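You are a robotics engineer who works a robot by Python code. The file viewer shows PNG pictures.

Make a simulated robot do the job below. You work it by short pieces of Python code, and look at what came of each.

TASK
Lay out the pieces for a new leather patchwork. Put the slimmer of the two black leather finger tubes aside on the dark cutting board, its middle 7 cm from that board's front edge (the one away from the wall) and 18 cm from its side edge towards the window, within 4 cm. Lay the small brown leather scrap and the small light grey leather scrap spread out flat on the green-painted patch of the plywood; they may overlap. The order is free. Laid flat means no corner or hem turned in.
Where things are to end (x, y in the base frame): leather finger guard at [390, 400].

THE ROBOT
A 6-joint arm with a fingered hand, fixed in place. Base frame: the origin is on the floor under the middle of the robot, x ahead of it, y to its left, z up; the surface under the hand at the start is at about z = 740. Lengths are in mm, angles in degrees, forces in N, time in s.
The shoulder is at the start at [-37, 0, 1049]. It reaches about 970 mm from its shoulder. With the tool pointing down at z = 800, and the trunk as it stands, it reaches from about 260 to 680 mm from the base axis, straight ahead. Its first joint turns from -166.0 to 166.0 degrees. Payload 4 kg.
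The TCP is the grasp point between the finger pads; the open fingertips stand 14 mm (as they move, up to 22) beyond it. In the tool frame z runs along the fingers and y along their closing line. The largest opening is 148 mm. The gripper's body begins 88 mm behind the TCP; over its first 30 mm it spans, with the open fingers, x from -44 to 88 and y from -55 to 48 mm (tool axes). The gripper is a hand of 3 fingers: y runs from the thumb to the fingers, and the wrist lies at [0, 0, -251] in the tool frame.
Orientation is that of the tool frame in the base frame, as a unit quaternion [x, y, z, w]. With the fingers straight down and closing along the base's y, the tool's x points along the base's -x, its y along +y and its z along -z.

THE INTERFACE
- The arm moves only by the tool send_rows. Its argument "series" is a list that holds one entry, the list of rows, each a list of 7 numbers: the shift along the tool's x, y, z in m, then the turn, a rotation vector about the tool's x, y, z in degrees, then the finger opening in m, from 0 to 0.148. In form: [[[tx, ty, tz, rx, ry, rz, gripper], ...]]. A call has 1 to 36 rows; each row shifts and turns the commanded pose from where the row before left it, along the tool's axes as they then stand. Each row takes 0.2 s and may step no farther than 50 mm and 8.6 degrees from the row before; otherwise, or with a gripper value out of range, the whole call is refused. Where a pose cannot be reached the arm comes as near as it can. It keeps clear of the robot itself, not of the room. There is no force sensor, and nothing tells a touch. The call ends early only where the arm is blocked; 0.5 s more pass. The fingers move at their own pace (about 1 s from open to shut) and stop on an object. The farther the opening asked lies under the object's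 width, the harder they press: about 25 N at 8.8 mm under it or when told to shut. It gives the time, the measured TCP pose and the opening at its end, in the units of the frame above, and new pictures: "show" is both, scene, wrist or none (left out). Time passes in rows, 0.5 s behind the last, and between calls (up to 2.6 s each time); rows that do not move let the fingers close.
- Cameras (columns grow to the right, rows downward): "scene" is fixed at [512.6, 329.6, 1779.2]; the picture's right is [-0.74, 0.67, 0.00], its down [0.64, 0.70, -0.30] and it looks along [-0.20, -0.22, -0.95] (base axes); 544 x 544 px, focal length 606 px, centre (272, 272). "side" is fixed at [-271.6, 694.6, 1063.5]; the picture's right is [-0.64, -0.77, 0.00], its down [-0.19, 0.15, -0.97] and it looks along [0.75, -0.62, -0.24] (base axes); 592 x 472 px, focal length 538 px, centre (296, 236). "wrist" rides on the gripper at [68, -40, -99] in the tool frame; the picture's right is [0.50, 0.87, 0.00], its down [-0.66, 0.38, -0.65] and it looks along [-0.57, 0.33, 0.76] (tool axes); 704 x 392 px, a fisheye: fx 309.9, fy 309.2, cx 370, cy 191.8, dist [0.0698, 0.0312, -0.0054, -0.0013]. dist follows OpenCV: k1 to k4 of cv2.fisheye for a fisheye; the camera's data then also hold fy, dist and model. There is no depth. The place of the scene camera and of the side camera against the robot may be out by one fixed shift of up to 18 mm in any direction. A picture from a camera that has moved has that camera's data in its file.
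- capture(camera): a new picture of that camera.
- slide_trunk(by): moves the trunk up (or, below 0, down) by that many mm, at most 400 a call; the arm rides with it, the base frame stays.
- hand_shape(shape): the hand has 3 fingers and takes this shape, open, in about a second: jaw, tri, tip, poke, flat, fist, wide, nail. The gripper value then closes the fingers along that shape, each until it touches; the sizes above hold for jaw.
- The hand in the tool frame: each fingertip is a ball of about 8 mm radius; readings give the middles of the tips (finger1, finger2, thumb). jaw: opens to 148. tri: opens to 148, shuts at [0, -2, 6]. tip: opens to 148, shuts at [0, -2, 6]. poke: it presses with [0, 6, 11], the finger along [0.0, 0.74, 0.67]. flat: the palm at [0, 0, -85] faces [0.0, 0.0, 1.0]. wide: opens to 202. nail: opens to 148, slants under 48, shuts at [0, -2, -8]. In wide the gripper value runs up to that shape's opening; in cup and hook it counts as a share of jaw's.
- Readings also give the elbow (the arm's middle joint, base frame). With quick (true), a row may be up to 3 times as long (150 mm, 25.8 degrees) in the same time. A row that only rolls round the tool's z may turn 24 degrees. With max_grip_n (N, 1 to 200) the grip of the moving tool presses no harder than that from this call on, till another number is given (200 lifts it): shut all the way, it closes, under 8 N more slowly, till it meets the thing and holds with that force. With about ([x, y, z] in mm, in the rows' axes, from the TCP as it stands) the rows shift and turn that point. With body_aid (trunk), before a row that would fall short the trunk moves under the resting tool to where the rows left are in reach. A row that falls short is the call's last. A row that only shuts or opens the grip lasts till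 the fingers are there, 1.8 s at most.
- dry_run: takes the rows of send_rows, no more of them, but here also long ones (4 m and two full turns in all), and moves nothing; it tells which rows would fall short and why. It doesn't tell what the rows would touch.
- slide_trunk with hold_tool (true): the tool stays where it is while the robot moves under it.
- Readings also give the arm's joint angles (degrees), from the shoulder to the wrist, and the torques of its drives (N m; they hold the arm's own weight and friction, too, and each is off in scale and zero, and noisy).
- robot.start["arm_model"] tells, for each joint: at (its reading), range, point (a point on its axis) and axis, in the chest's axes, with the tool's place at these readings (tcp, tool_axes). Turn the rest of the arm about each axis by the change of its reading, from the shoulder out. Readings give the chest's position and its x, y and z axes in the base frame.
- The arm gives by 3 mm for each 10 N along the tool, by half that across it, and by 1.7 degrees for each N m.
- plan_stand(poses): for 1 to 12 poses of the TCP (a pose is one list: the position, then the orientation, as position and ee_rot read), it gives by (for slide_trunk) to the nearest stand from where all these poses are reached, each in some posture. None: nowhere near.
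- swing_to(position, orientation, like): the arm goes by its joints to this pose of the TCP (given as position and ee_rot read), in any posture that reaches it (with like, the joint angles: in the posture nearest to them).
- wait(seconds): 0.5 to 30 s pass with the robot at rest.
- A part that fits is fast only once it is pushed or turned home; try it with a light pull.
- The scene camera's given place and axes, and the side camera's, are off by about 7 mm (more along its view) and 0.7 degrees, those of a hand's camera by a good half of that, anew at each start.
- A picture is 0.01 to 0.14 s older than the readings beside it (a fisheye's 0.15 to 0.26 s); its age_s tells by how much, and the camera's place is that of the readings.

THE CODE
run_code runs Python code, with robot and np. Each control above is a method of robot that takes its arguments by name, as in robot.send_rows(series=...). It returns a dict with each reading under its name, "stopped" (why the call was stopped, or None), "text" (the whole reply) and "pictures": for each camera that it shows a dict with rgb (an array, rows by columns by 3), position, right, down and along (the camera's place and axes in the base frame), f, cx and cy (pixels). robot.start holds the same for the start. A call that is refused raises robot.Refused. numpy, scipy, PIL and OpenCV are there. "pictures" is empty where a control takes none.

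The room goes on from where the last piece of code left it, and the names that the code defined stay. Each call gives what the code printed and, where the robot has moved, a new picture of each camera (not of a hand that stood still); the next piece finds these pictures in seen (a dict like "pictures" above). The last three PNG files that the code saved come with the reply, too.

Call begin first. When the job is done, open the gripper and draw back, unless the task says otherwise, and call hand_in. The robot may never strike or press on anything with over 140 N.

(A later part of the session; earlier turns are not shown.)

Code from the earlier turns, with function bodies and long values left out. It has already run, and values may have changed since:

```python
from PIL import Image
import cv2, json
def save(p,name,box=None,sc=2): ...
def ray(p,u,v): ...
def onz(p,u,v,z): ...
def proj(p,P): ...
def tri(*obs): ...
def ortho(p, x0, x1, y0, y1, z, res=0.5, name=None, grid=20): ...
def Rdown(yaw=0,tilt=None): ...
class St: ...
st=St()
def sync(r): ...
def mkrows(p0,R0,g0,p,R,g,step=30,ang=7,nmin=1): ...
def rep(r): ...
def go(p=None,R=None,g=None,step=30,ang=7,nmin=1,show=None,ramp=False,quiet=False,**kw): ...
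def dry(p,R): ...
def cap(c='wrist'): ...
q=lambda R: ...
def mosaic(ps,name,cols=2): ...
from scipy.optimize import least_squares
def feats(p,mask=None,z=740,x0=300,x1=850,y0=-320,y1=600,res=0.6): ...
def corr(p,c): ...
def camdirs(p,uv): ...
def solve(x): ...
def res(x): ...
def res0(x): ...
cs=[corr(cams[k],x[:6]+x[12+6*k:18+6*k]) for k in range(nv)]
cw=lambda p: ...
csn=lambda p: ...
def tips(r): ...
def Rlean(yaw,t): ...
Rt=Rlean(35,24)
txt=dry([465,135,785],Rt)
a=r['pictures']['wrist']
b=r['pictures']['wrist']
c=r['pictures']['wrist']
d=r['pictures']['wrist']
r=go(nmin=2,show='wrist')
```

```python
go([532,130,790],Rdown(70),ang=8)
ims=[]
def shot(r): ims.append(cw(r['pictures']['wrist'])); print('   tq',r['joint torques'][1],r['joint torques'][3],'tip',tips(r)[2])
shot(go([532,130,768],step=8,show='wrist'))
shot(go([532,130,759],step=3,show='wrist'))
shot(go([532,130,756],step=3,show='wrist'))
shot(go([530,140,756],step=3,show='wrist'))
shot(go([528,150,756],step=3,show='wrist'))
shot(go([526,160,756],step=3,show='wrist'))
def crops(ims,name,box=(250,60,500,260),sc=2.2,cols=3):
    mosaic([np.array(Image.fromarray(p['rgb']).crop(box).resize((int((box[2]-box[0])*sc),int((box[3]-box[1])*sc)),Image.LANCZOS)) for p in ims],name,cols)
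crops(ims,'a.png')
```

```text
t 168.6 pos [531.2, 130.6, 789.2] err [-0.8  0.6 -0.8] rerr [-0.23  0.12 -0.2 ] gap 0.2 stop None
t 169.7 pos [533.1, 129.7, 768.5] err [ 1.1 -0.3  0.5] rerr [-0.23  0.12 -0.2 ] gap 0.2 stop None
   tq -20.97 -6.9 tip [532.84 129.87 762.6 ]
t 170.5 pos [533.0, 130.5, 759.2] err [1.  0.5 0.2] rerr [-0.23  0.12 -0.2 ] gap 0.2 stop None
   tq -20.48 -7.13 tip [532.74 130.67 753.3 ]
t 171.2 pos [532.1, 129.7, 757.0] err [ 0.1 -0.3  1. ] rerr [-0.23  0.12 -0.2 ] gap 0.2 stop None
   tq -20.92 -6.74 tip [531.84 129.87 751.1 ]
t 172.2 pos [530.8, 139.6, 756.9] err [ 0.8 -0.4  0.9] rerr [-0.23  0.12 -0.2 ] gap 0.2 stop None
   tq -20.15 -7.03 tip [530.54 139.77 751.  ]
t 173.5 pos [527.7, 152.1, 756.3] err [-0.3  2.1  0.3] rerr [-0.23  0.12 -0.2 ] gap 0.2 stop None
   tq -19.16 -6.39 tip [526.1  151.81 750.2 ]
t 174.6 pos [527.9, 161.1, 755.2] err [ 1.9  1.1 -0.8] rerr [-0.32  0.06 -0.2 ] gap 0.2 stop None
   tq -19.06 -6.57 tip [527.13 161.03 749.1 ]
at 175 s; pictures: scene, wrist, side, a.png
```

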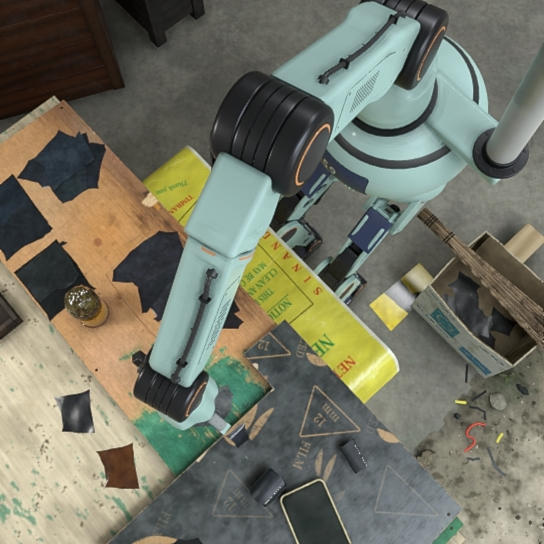

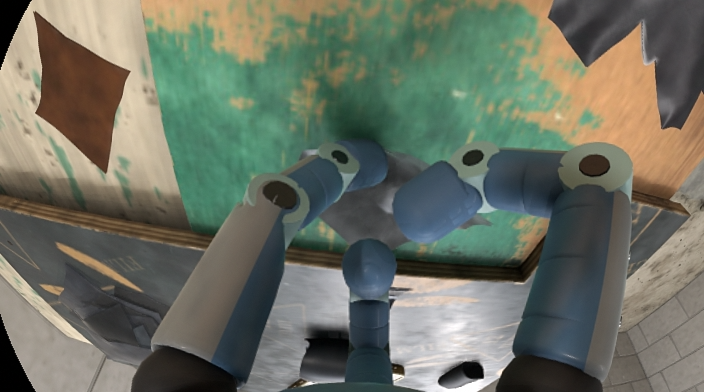

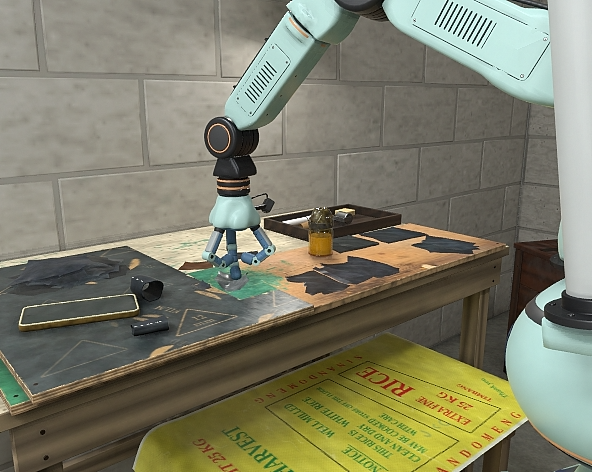

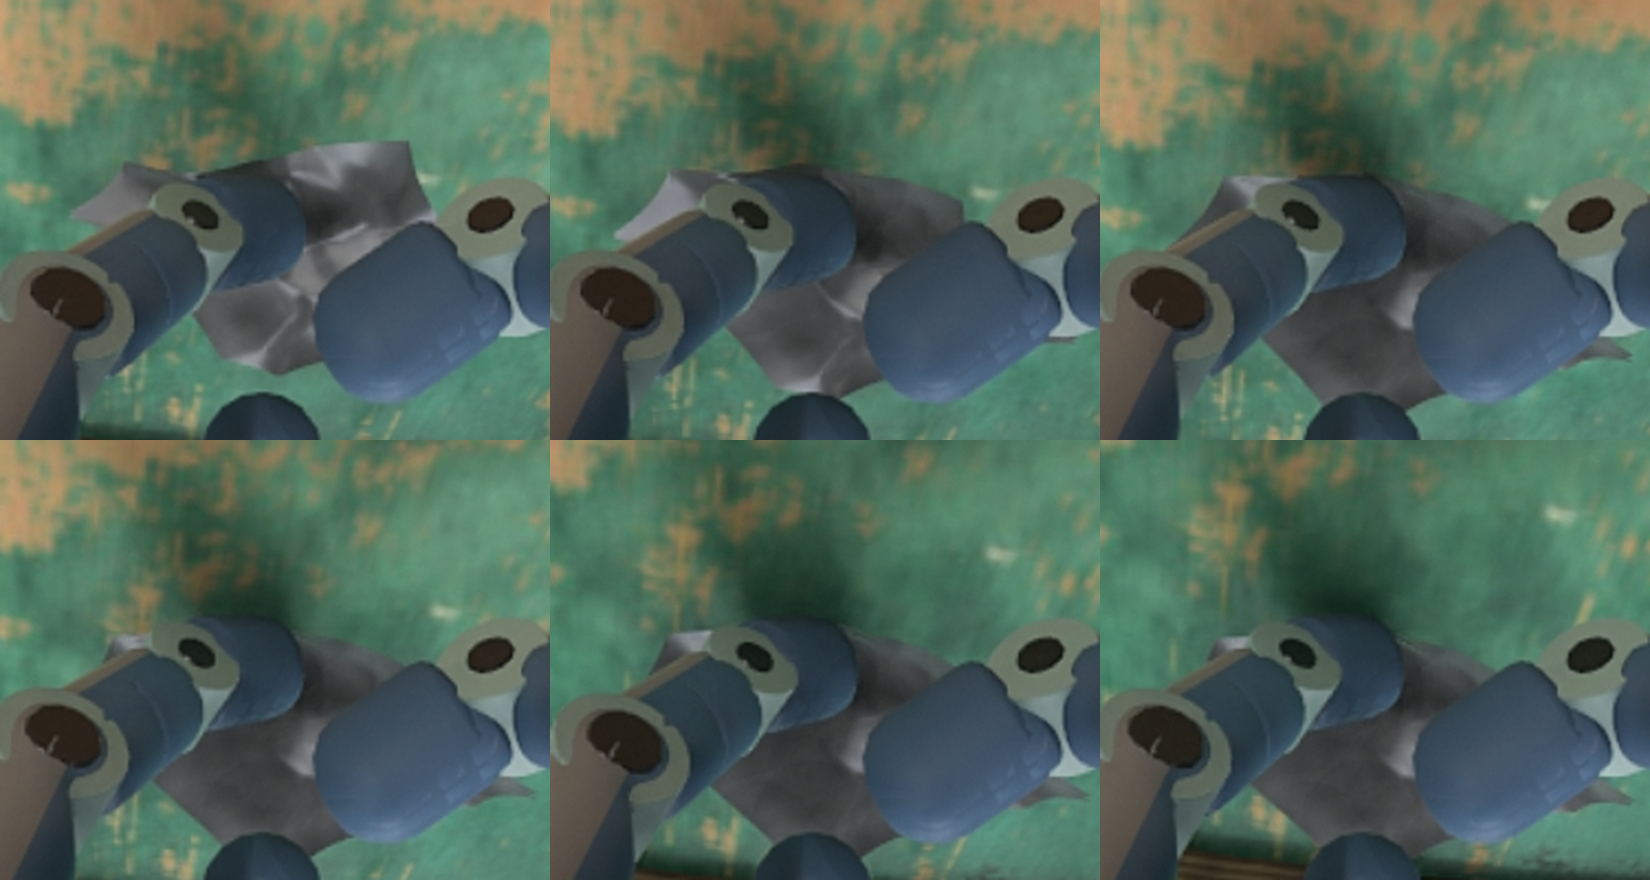

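```python
go([526,160,790],step=6)
r=go([515,165,815],show='wrist',nmin=3); a=cw(r['pictures']['wrist'])
r=robot.hand_shape(shape='tip'); st.g=0.148
r=go([515,160,790],g=0.11,show='wrist',nmin=3); b=cw(r['pictures']['wrist'])
r=go([515,170,790],Rdown(-30),g=0.11,show='wrist',nmin=3,ang=8); c=cw(r['pictures']['wrist'])
r=go([515,175,790],Rdown(-120),g=0.11,show='wrist',nmin=3,ang=8); d=cw(r['pictures']['wrist'])
mosaic([ortho(v,450,590,120,240,741,0.2,None,20) for v in (b,c,d)],'a.png',3)
```

```text
t 176.2 pos [527.0, 159.4, 791.0] err [ 1.  -0.6  1. ] rerr [-0.13  0.19 -0.11] gap 0.2 stop None
t 177.1 pos [517.1, 164.9, 815.6] err [ 2.1 -0.1  0.6] rerr [-0.07  0.09 -0.2 ] gap 0.2 stop None
t 179.1 pos [515.0, 159.9, 788.7] err [ 0.  -0.1 -1.3] rerr [-0.07  0.09 -0.2 ] gap 110.1 stop None
t 182.1 pos [516.7, 169.9, 789.3] err [ 1.7 -0.1 -0.7] rerr [-0.08  0.14 -0.38] gap 108.9 stop None
t 184.8 pos [515.6, 175.0, 791.0] err [0.6 0.  1. ] rerr [-0.02  0.26  0.  ] gap 108.9 stop None
at 185 s; pictures: scene, wrist, side, a.png
```

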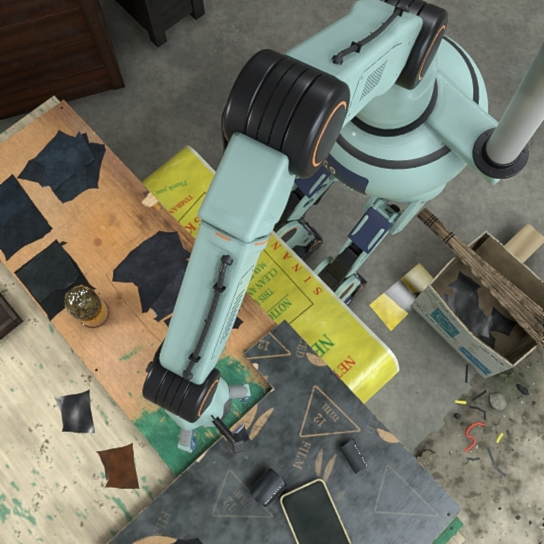

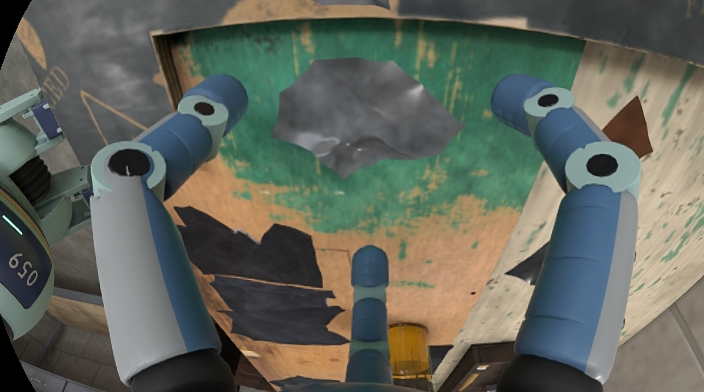

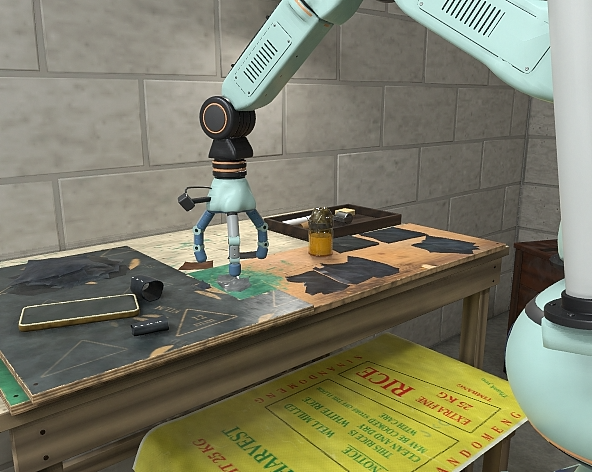

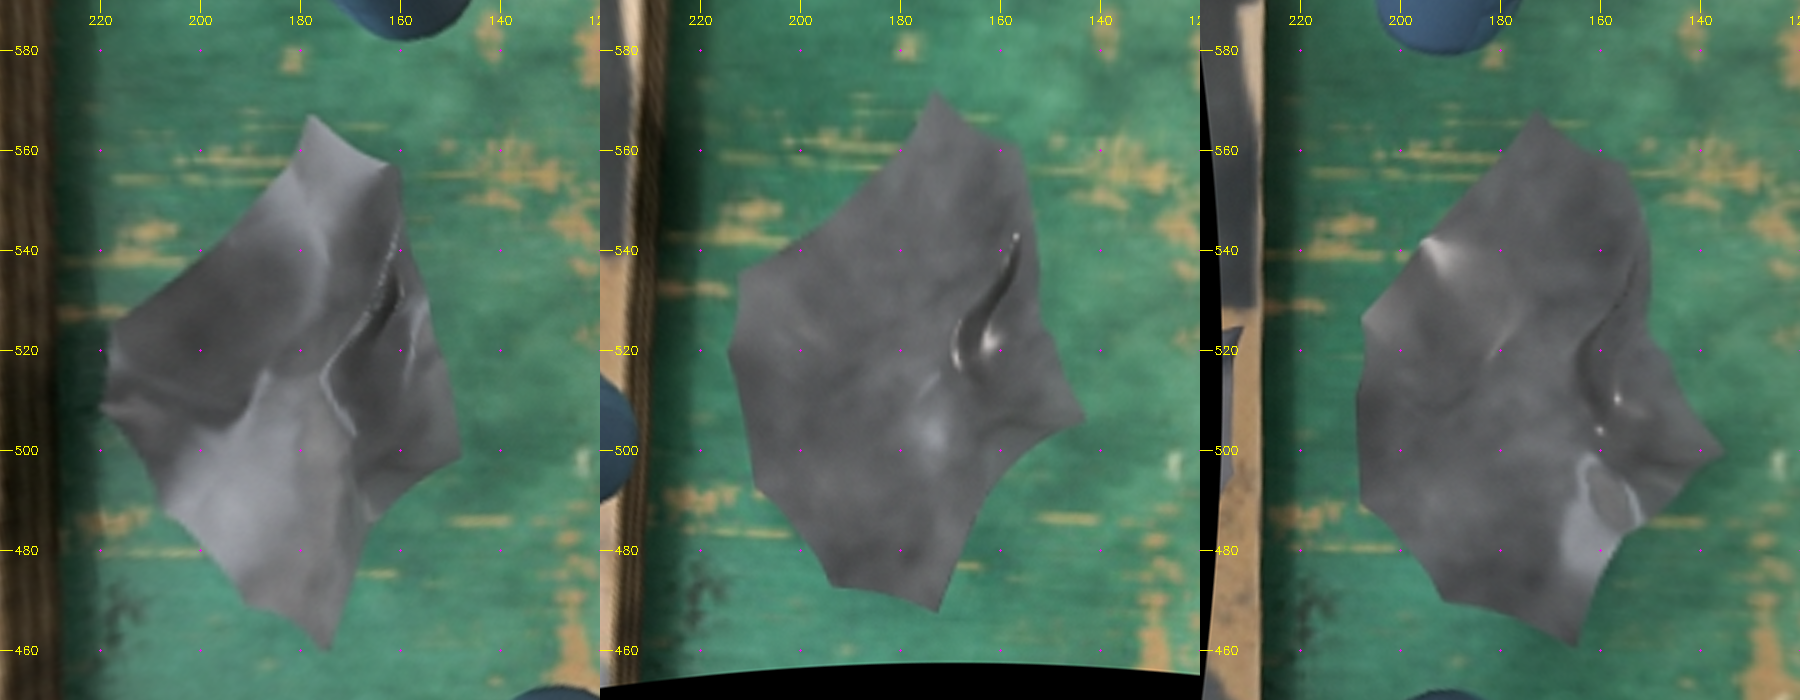

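```python
go([522,169,785],Rdown(-22),g=0.014,ang=8)
ims=[]
shot(go([522,169,765],step=8,show='wrist'))
shot(go([522,169,752.5],step=3,show='wrist'))
shot(go(g=0.019,show='wrist',max_grip_n=25))
shot(go(g=0.024,show='wrist'))
shot(go(g=0.029,show='wrist'))
shot(go(g=0.034,show='wrist'))
crops(ims,'a.png',(250,40,500,240))
```

```text
t 187.9 pos [524.1, 167.7, 785.1] err [ 2.1 -1.3  0.1] rerr [-0.05  0.36 -0.01] gap 14.0 stop None
t 188.9 pos [523.2, 168.6, 764.2] err [ 1.2 -0.4 -0.8] rerr [-0.07  0.25 -0.01] gap 14.1 stop None
   tq -20.36 -7.22 tip [517.7  155.06 757.64]
t 190.0 pos [522.5, 168.3, 756.3] err [ 0.5 -0.7  3.8] rerr [-0.09  0.13 -0.01] gap 15.0 stop None
   tq -15.12 -5.37 tip [517.01 154.75 749.73]
t 190.9 pos [523.1, 168.5, 754.3] err [ 1.1 -0.5  1.8] rerr [-0.2   0.16 -0.01] gap 19.5 stop None
   tq -16.66 -5.37 tip [517.4  153.63 749.17]
t 191.6 pos [523.6, 168.8, 754.8] err [ 1.6 -0.2  2.3] rerr [ 0.    0.   -0.15] gap 24.6 stop None
   tq -14.74 -5.04 tip [517.16 150.58 749.1 ]
t 192.5 pos [523.9, 169.2, 753.8] err [1.9 0.2 1.3] rerr [ 0.02  0.11 -0.15] gap 31.1 stop None
   tq -18.11 -5.62 tip [516.79 152.01 749.31]
t 193.8 pos [522.3, 168.4, 754.1] err [ 0.3 -0.6  1.6] rerr [ 0.02  0.11 -0.15] gap 34.7 stop None
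   tq -16.21 -4.76 tip [513.5  146.28 748.31]
at 194 s; pictures: scene, wrist, side, a.png
```

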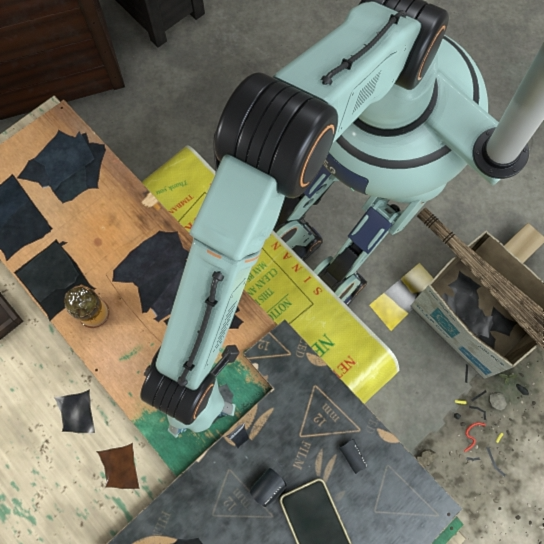

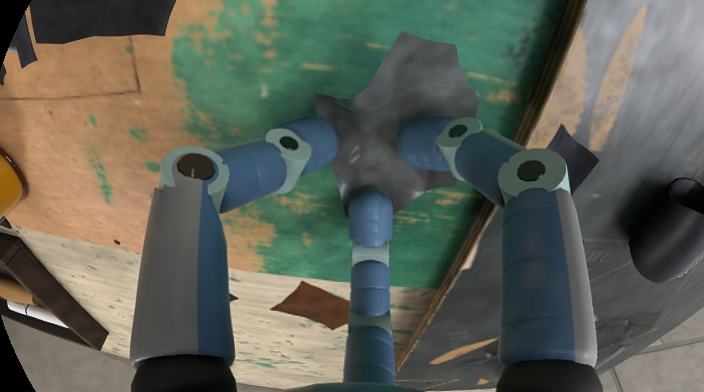

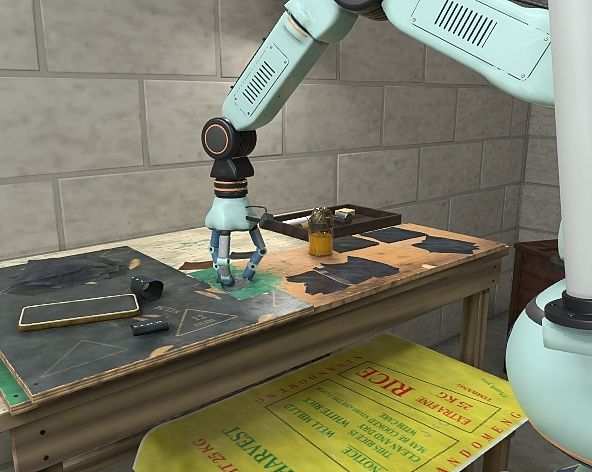

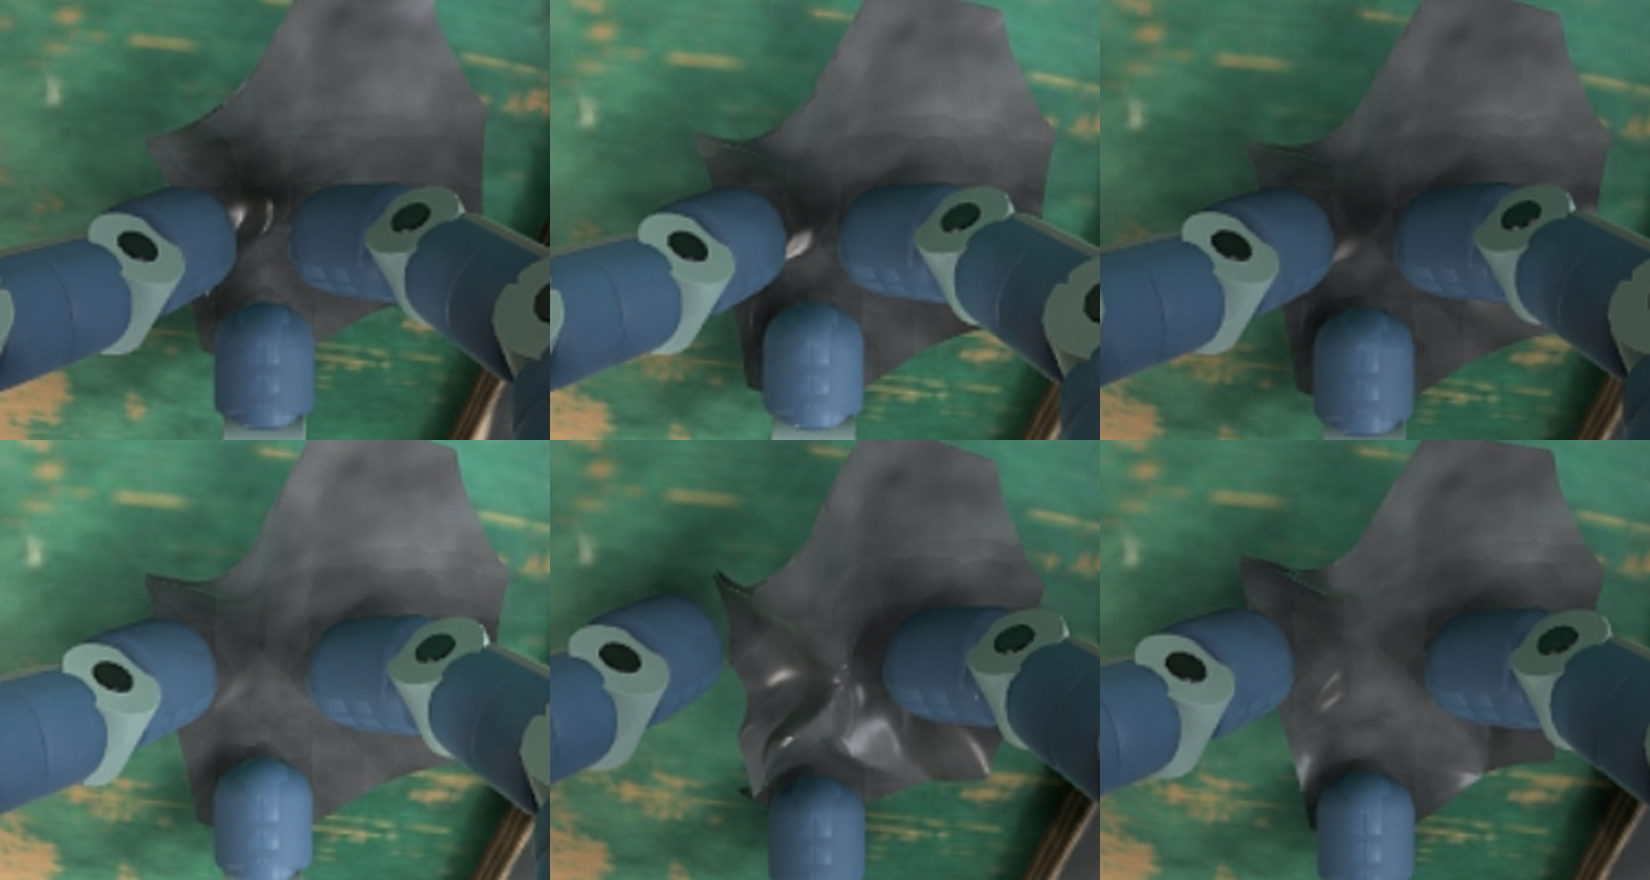

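```python
go([522,169,775],step=6)
def look(c=(520,175),yaws=(-22,60,-120),name='a.png',z=790,zs=741,half=(70,60)):
    vs=[]
    for y in yaws:
        r=go([c[0],c[1],z],Rdown(y),g=0.11,show='wrist',nmin=4,ang=8,quiet=True); vs.append(cw(r['pictures']['wrist']))
    mosaic([ortho(v,c[0]-half[0],c[0]+half[0],c[1]-half[1],c[1]+half[1],zs,0.2,None,20) for v in vs],name,len(vs))
    return vs
vs=look(yaws=(-22,60))
```

```text
t 195.0 pos [523.0, 168.8, 775.0] err [ 1.  -0.2  0. ] rerr [ 0.02  0.11 -0.15] gap 34.6 stop None
at 199 s; pictures: scene, wrist, side, a.png
```

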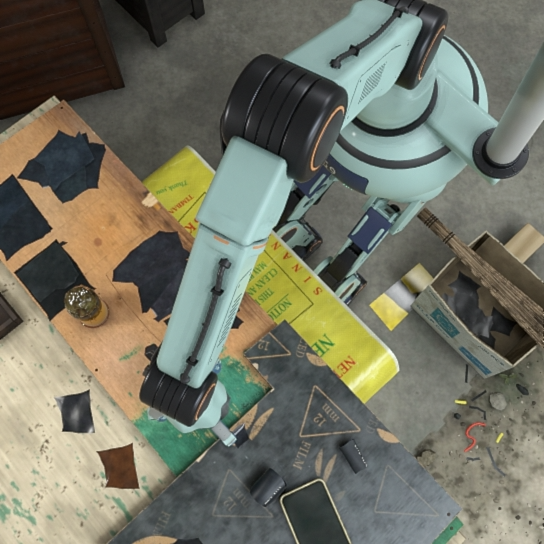

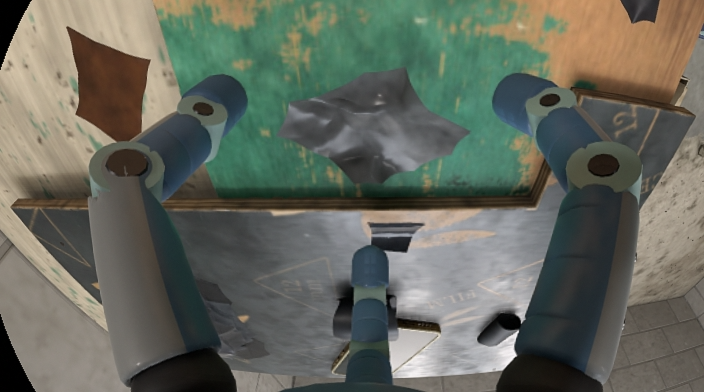

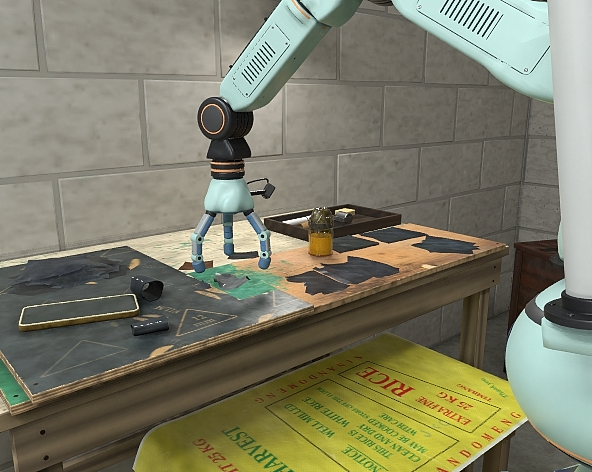

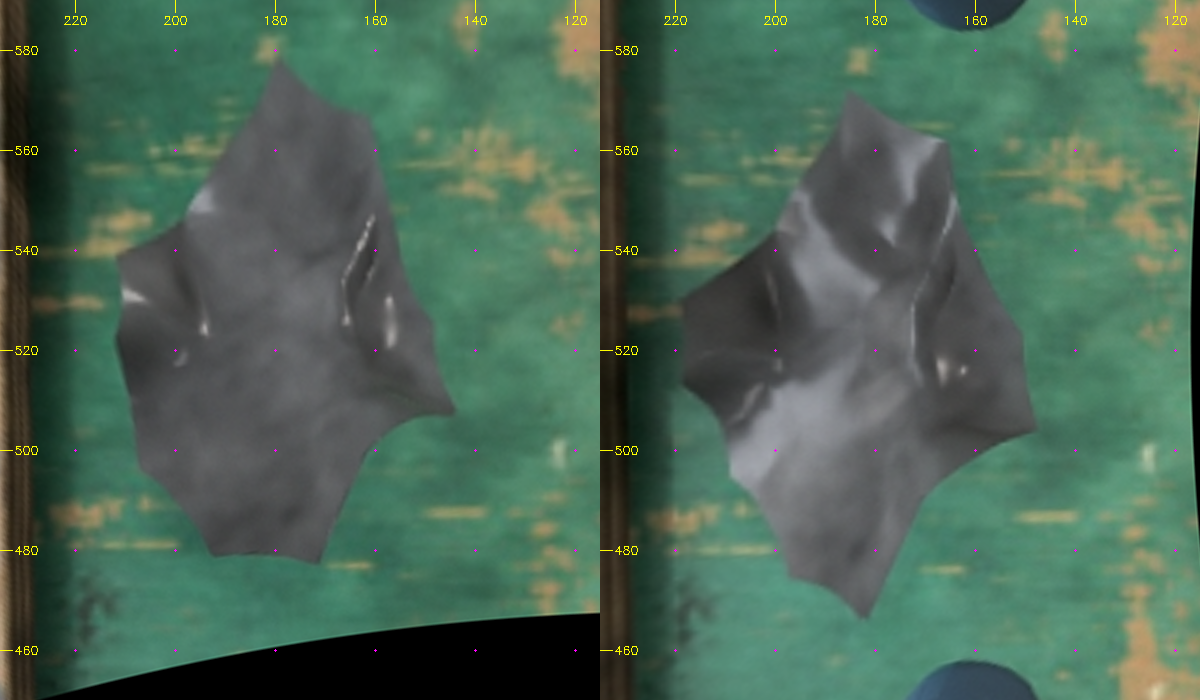

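```python
a=cw(cap('wrist')); sa=cap('side')
robot.wait(seconds=30)
b=cw(cap('wrist')); sb=cap('side')
crops([a,b],'a.png',(260,40,490,200),3.5,2)
crops([sa,sb],'b.png',(190,250,280,310),9,2)
```

```text
at 229 s; pictures: scene, wrist, side, a.png, b.png
```

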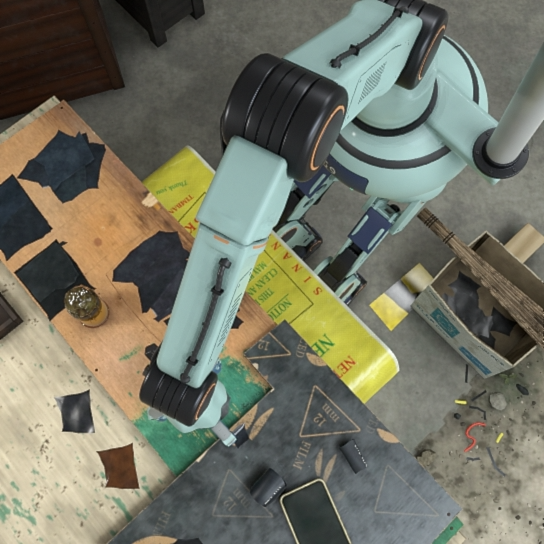

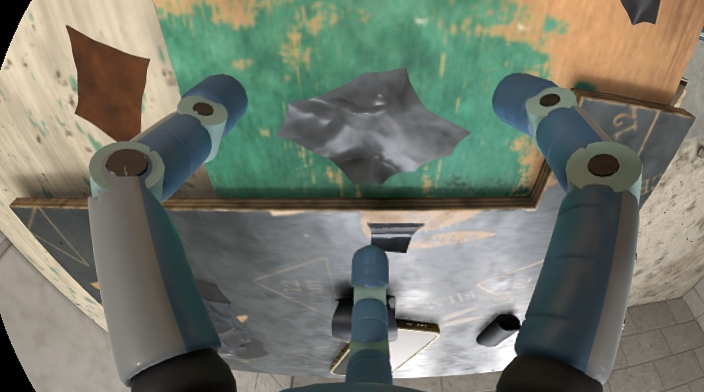

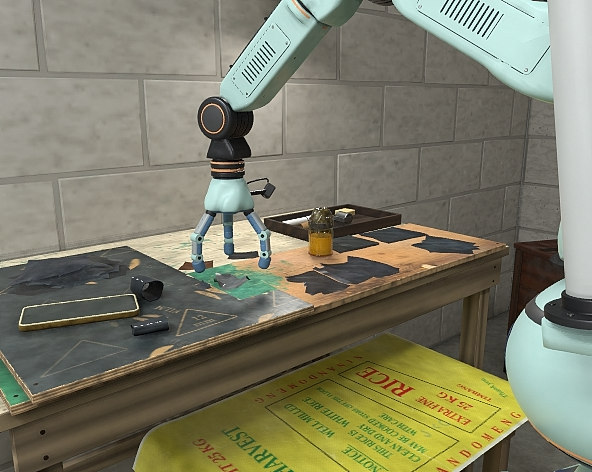

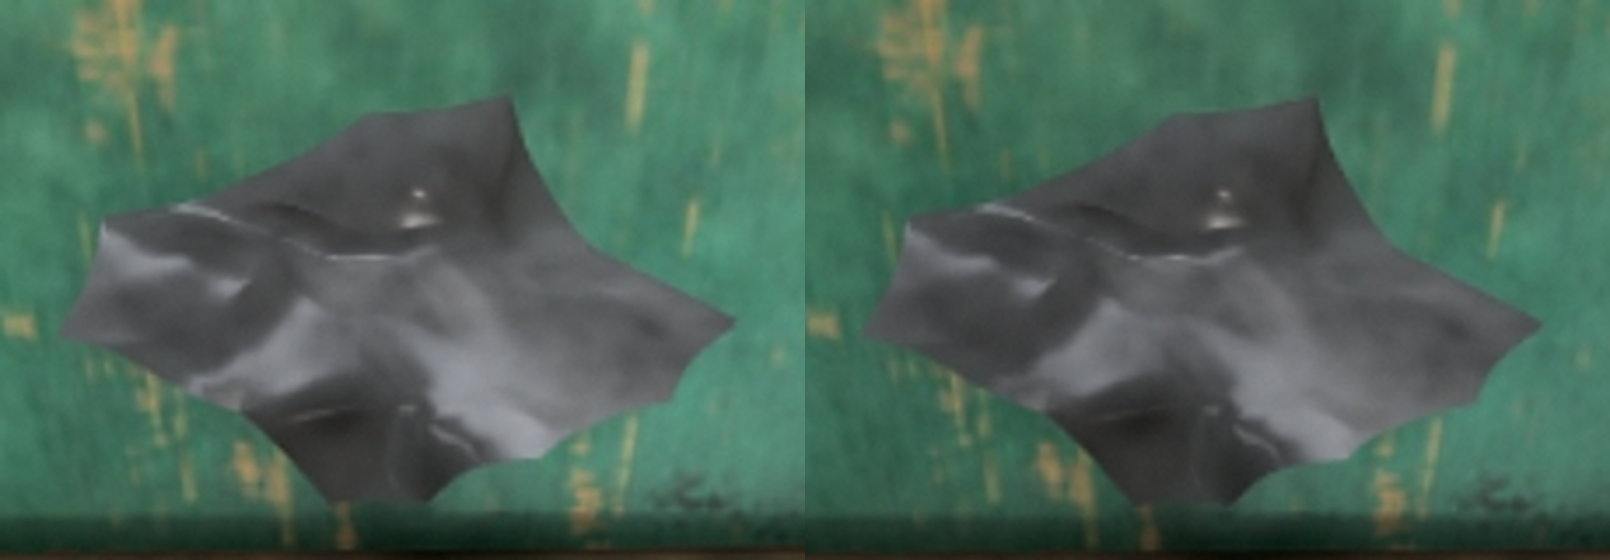

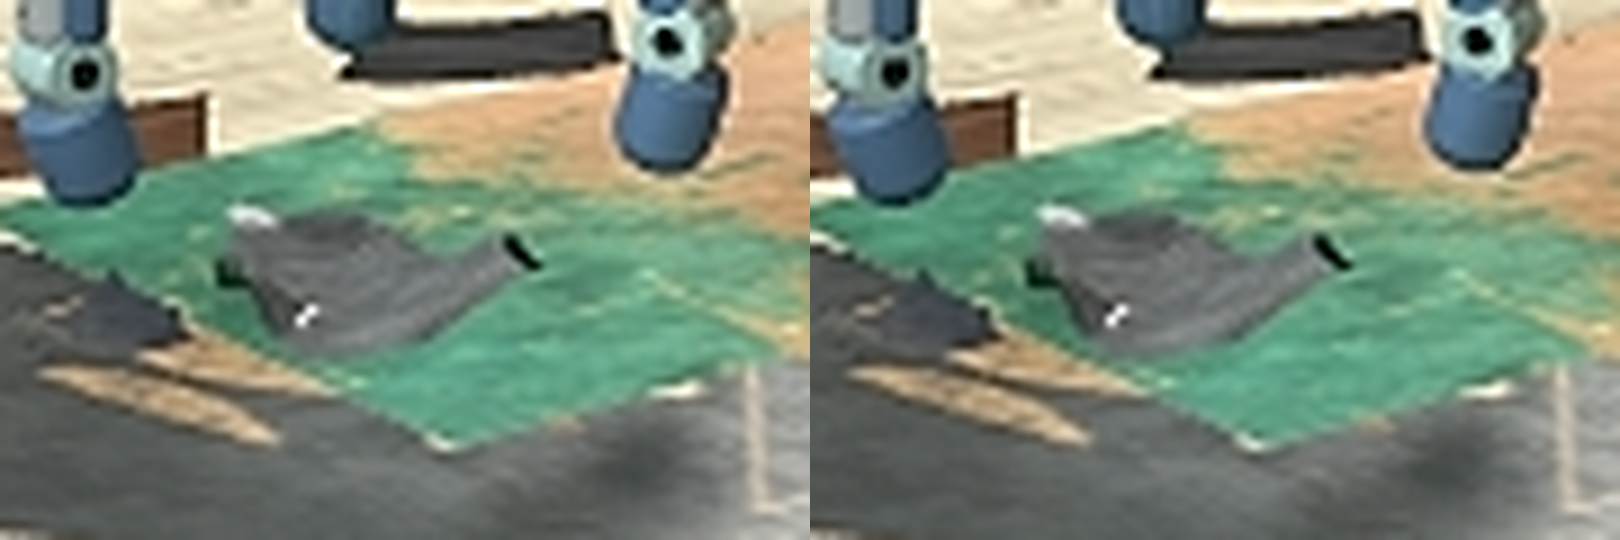

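```python
from scipy import ndimage as ndi
REF=ortho(cs[4],415,625,60,226,740,0.5,None,0)
def regi(v):
    im=ortho(v,415,625,60,226,740,0.5,None,0)
    def ft(i):
        i=i.astype(np.float32); f=(i[...,0]-i[...,1])/(i[...,0]+i[...,1]+10); return cv2.GaussianBlur(f,(0,0),1.2)-cv2.GaussianBlur(f,(0,0),10)
    def valid(i):
        i=i.astype(int); R,G,B=i[...,0],i[...,1],i[...,2]
        return cv2.erode((((G-R>20)&(G>B))|((R-B>50)&(R>150))|((G-B>18)&(G>110))).astype(np.uint8),np.ones((17,17),np.uint8))>0
    a,b=ft(REF),ft(im);ma,mb=valid(REF),valid(im);best=[]
    sc=np.zeros((25,25))
    for i in range(-12,13):
        for j in range(-12,13):
            bb=np.roll(b,(i,j),(0,1));m=ma&np.roll(mb,(i,j),(0,1)); sc[i+12,j+12]=(a[m]*bb[m]).sum()/np.sqrt((a[m]**2).sum()*(bb[m]**2).sum()+1e-9)
    i,j=np.unravel_index(sc.argmax(),sc.shape)
    o=dict(v);o['position']=v['position']+np.array([-(i-12)*.5,-(j-12)*.5,0]);return o
def seg(v,c,kind):
    i=cv2.GaussianBlur(v['rgb'],(0,0),0.6).astype(float);R,G,B=i[...,0],i[...,1],i[...,2]
    m=((G-R)/(G+R)<0.09)&((R-B)/(R+B)<0.06) if kind=='grey' else ((R-G)/(R+G)>0.08)&(G<95)
    m=cv2.morphologyEx(m.astype(np.uint8),cv2.MORPH_OPEN,np.ones((2,2),np.uint8))
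    lab,n=ndi.label(m);u=proj(v,[c[0],c[1],743]).astype(int);return ndi.binary_fill_holes(lab==lab[u[1],u[0]])
GP=np.array([(448.5,-155.5),(457,-162.5),(464,-166.5),(468,-185),(480,-209),(479,-229.5),(457,-242),(448,-264),(425,-255.5),(418,-243),(409.5,-235),(407.5,-211),(409,-196),(429,-176)])
GN='A a B C D E F G H I J K L M'.split()
def parea(P): return abs(np.sum(P[:,0]*np.roll(P[:,1],1)-P[:,1]*np.roll(P[:,0],1)))/2
def fit(vs,P0,names,c,kind='grey',name='b.png'):
    vs=[regi(v) for v in vs];ms=[seg(v,c,kind) for v in vs]
    sd=[ndi.distance_transform_edt(~m)-ndi.distance_transform_edt(m) for m in ms]
    sd=[d-0.5*np.sign(d) for d in sd]
    cn=[max(cv2.findContours(m.astype(np.uint8),cv2.RETR_EXTERNAL,cv2.CHAIN_APPROX_NONE)[0],key=len)[::3,0].astype(float) for m in ms]
    t=np.linspace(0,1,5,endpoint=False)[None,:,None];L0=np.linalg.norm(P0-np.roll(P0,-1,0),axis=1)
    def rs(V,full=True):
        S=(V[:,None]*(1-t)+np.roll(V,-1,0)[:,None]*t).reshape(-1,3);o=[]
        for v,d,cc in zip(vs,sd,cn):
            u=proj(v,S);o.append(ndi.map_coordinates(d,[u[:,1],u[:,0]],order=1,mode='nearest'))
            if full:
                a=proj(v,V);b=np.roll(a,-1,0)-a;w=cc[:,None]-a;k=np.clip((w*b).sum(-1)/(b*b).sum(-1),0,1)
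                o.append(np.linalg.norm(w-k[...,None]*b,axis=-1).min(1)*0.7)
        o.append((np.linalg.norm(V-np.roll(V,-1,0),axis=1)-L0)*1.0);o.append((V[:,2]-743)*0.05)
        return np.concatenate(o)
    def rig(p): 
        Q=(P0-P0.mean(0))@np.array([[np.cos(p[2]),np.sin(p[2])],[-np.sin(p[2]),np.cos(p[2])]])+p[:2];return np.c_[Q,np.full(len(Q),744.)]
    best=min((least_squares(lambda p:rs(rig(p)),[c[0],c[1],a],x_scale=[1,1,.02],max_nfev=15) for a in np.radians(np.arange(0,360,45))),key=lambda r:r.cost)
    f=least_squares(lambda z:rs(z.reshape(-1,3)),rig(best.x).ravel(),loss='soft_l1',max_nfev=60);V=f.x.reshape(-1,3)
    print(' '.join(f"{n}({p[0]:.0f},{p[1]:.0f},h{p[2]-740:.1f})" for n,p in zip(names,V)));print('area ratio',round(parea(V)/parea(P0),3),'rms',round(np.sqrt(np.mean(f.fun**2)),2))
    out=[]
    for v in vs:
        u=proj(v,V);m=u.mean(0).astype(int);x0=max(m[0]-120,0);y0=max(m[1]-85,0)
        im=cv2.resize(v['rgb'][y0:y0+170,x0:x0+240],None,fx=3,fy=3,interpolation=cv2.INTER_CUBIC)
        for n,p in zip(names,(u-[x0,y0]+.5)*3): cv2.circle(im,tuple(p.astype(int)),2,(255,255,0),-1);cv2.putText(im,n,tuple(p.astype(int)+4),0,.5,(255,255,0),1)
        out.append(im)
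    mosaic(out,name,2);return V
vs=look((520,178),yaws=(60,-10,-80,-150),z=800)
V=fit(vs,GP,GN,(520,178))
```

```text
code37:20: RuntimeWarning: invalid value encountered in divide
  m=((G-R)/(G+R)<0.09)&((R-B)/(R+B)<0.06) if kind=='grey' else ((R-G)/(R+G)>0.08)&(G<95)
A(571,178,h10.4) a(564,169,h10.2) B(561,161,h8.9) C(546,159,h9.3) D(524,150,h1.3) E(506,146,h5.9) F(497,162,h15.4) G(475,172,h16.6) H(482,193,h9.4) I(494,203,h7.1) J(502,209,h1.3) K(519,208,h14.2) L(530,207,h14.4) M(547,198,h2.4)
area ratio 0.752 rms 1.67
at 236 s; pictures: scene, wrist, side, b.png
```

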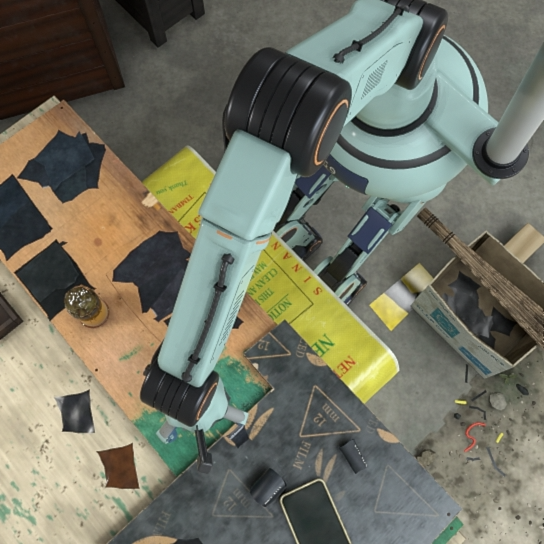

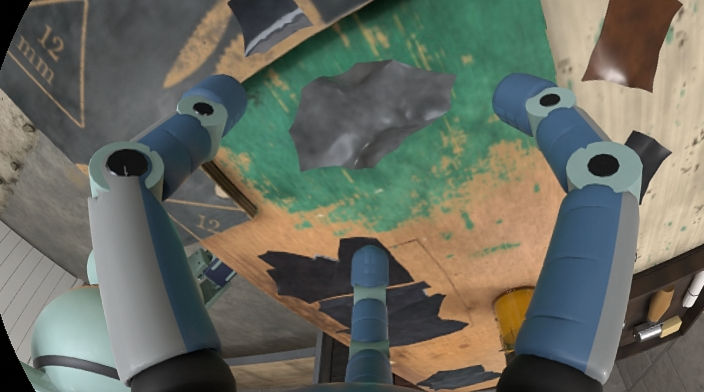

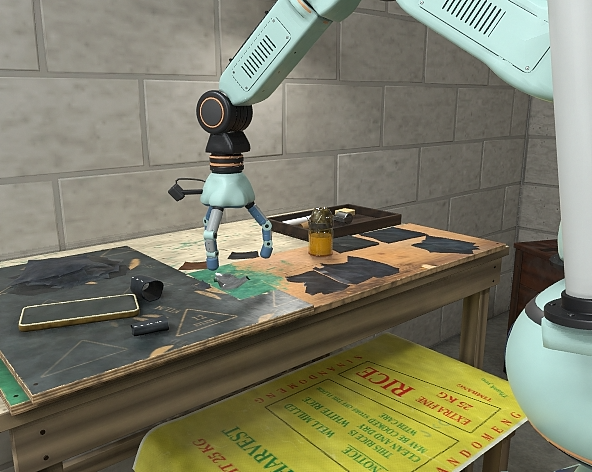

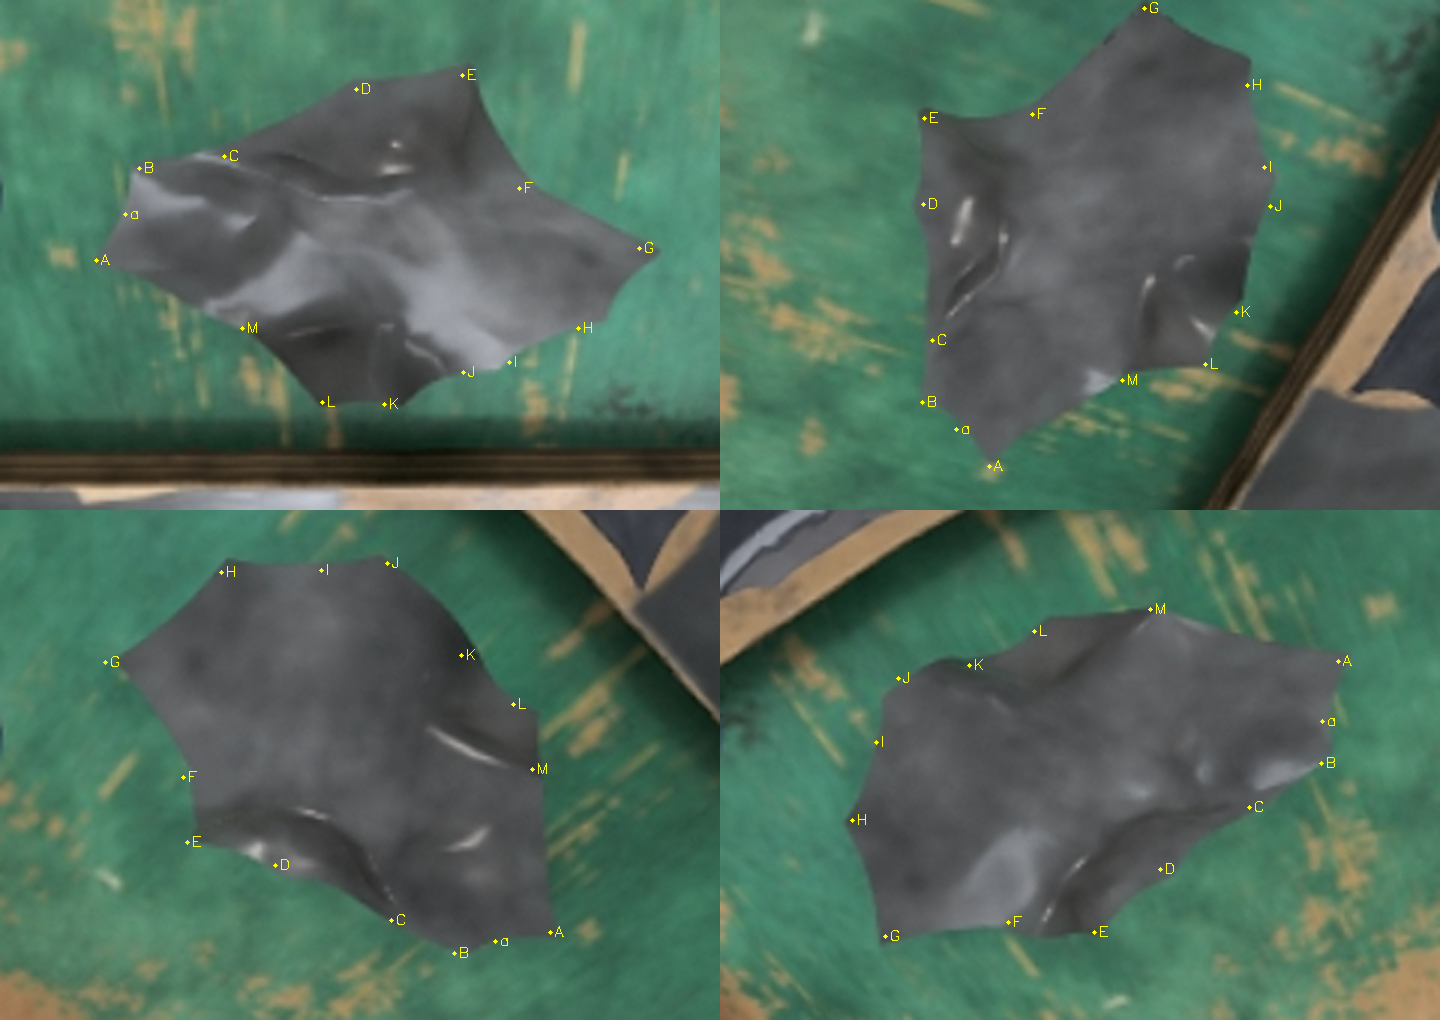

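```python
def pat(x,y,yaw,g,z=754.5,hover=778,show=True,hold=2):
    go([x,y,max(hover,st.p[2])],Rdown(yaw),g=g,ang=8,nmin=3,quiet=True)
    go([x,y,hover],nmin=2,quiet=True)
    go([x,y,764],step=5,quiet=True)
    r=go([x,y,z],step=3,quiet=True); r=go(nmin=hold,show='wrist',quiet=True)
    print('pat',r['position'],r['finger_gap'],r['joint torques'][1],np.round(tips(r)).tolist()); ims.append(cw(r['pictures']['wrist']))
    r=go([x,y,hover],step=5,quiet=True,show='wrist'); ims.append(cw(r['pictures']['wrist']))
ims=[]
pat(521,179,-180,0.036)
pat(519,180,-180,0.014)
crops(ims,'c.png',(250,30,500,250),2.8,2)
vs=look((520,178),yaws=(-150,-80,-10,60),z=800)
V=fit(vs,GP,GN,(520,178))
```

```text
pat [520.3, 178.8, 755.5] 34.2 -17.87 [[542.0, 166.0, 749.0], [499.0, 166.0, 750.0], [521.0, 204.0, 749.0]]
pat [519.9, 178.7, 754.6] 14.0 -17.9 [[533.0, 172.0, 749.0], [507.0, 171.0, 749.0], [520.0, 194.0, 748.0]]
A(561,177,h21.1) a(564,174,h18.4) B(555,159,h23.3) C(543,157,h22.3) D(524,147,h7.9) E(505,141,h6.2) F(491,155,h14.2) G(470,163,h7.9) H(476,185,h4.7) I(484,190,h5.6) J(492,200,h7.9) K(515,205,h16.2) L(527,204,h4.0) M(541,192,h4.6)
area ratio 0.75 rms 2.15
at 257 s; pictures: scene, wrist, side, c.png, b.png
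```

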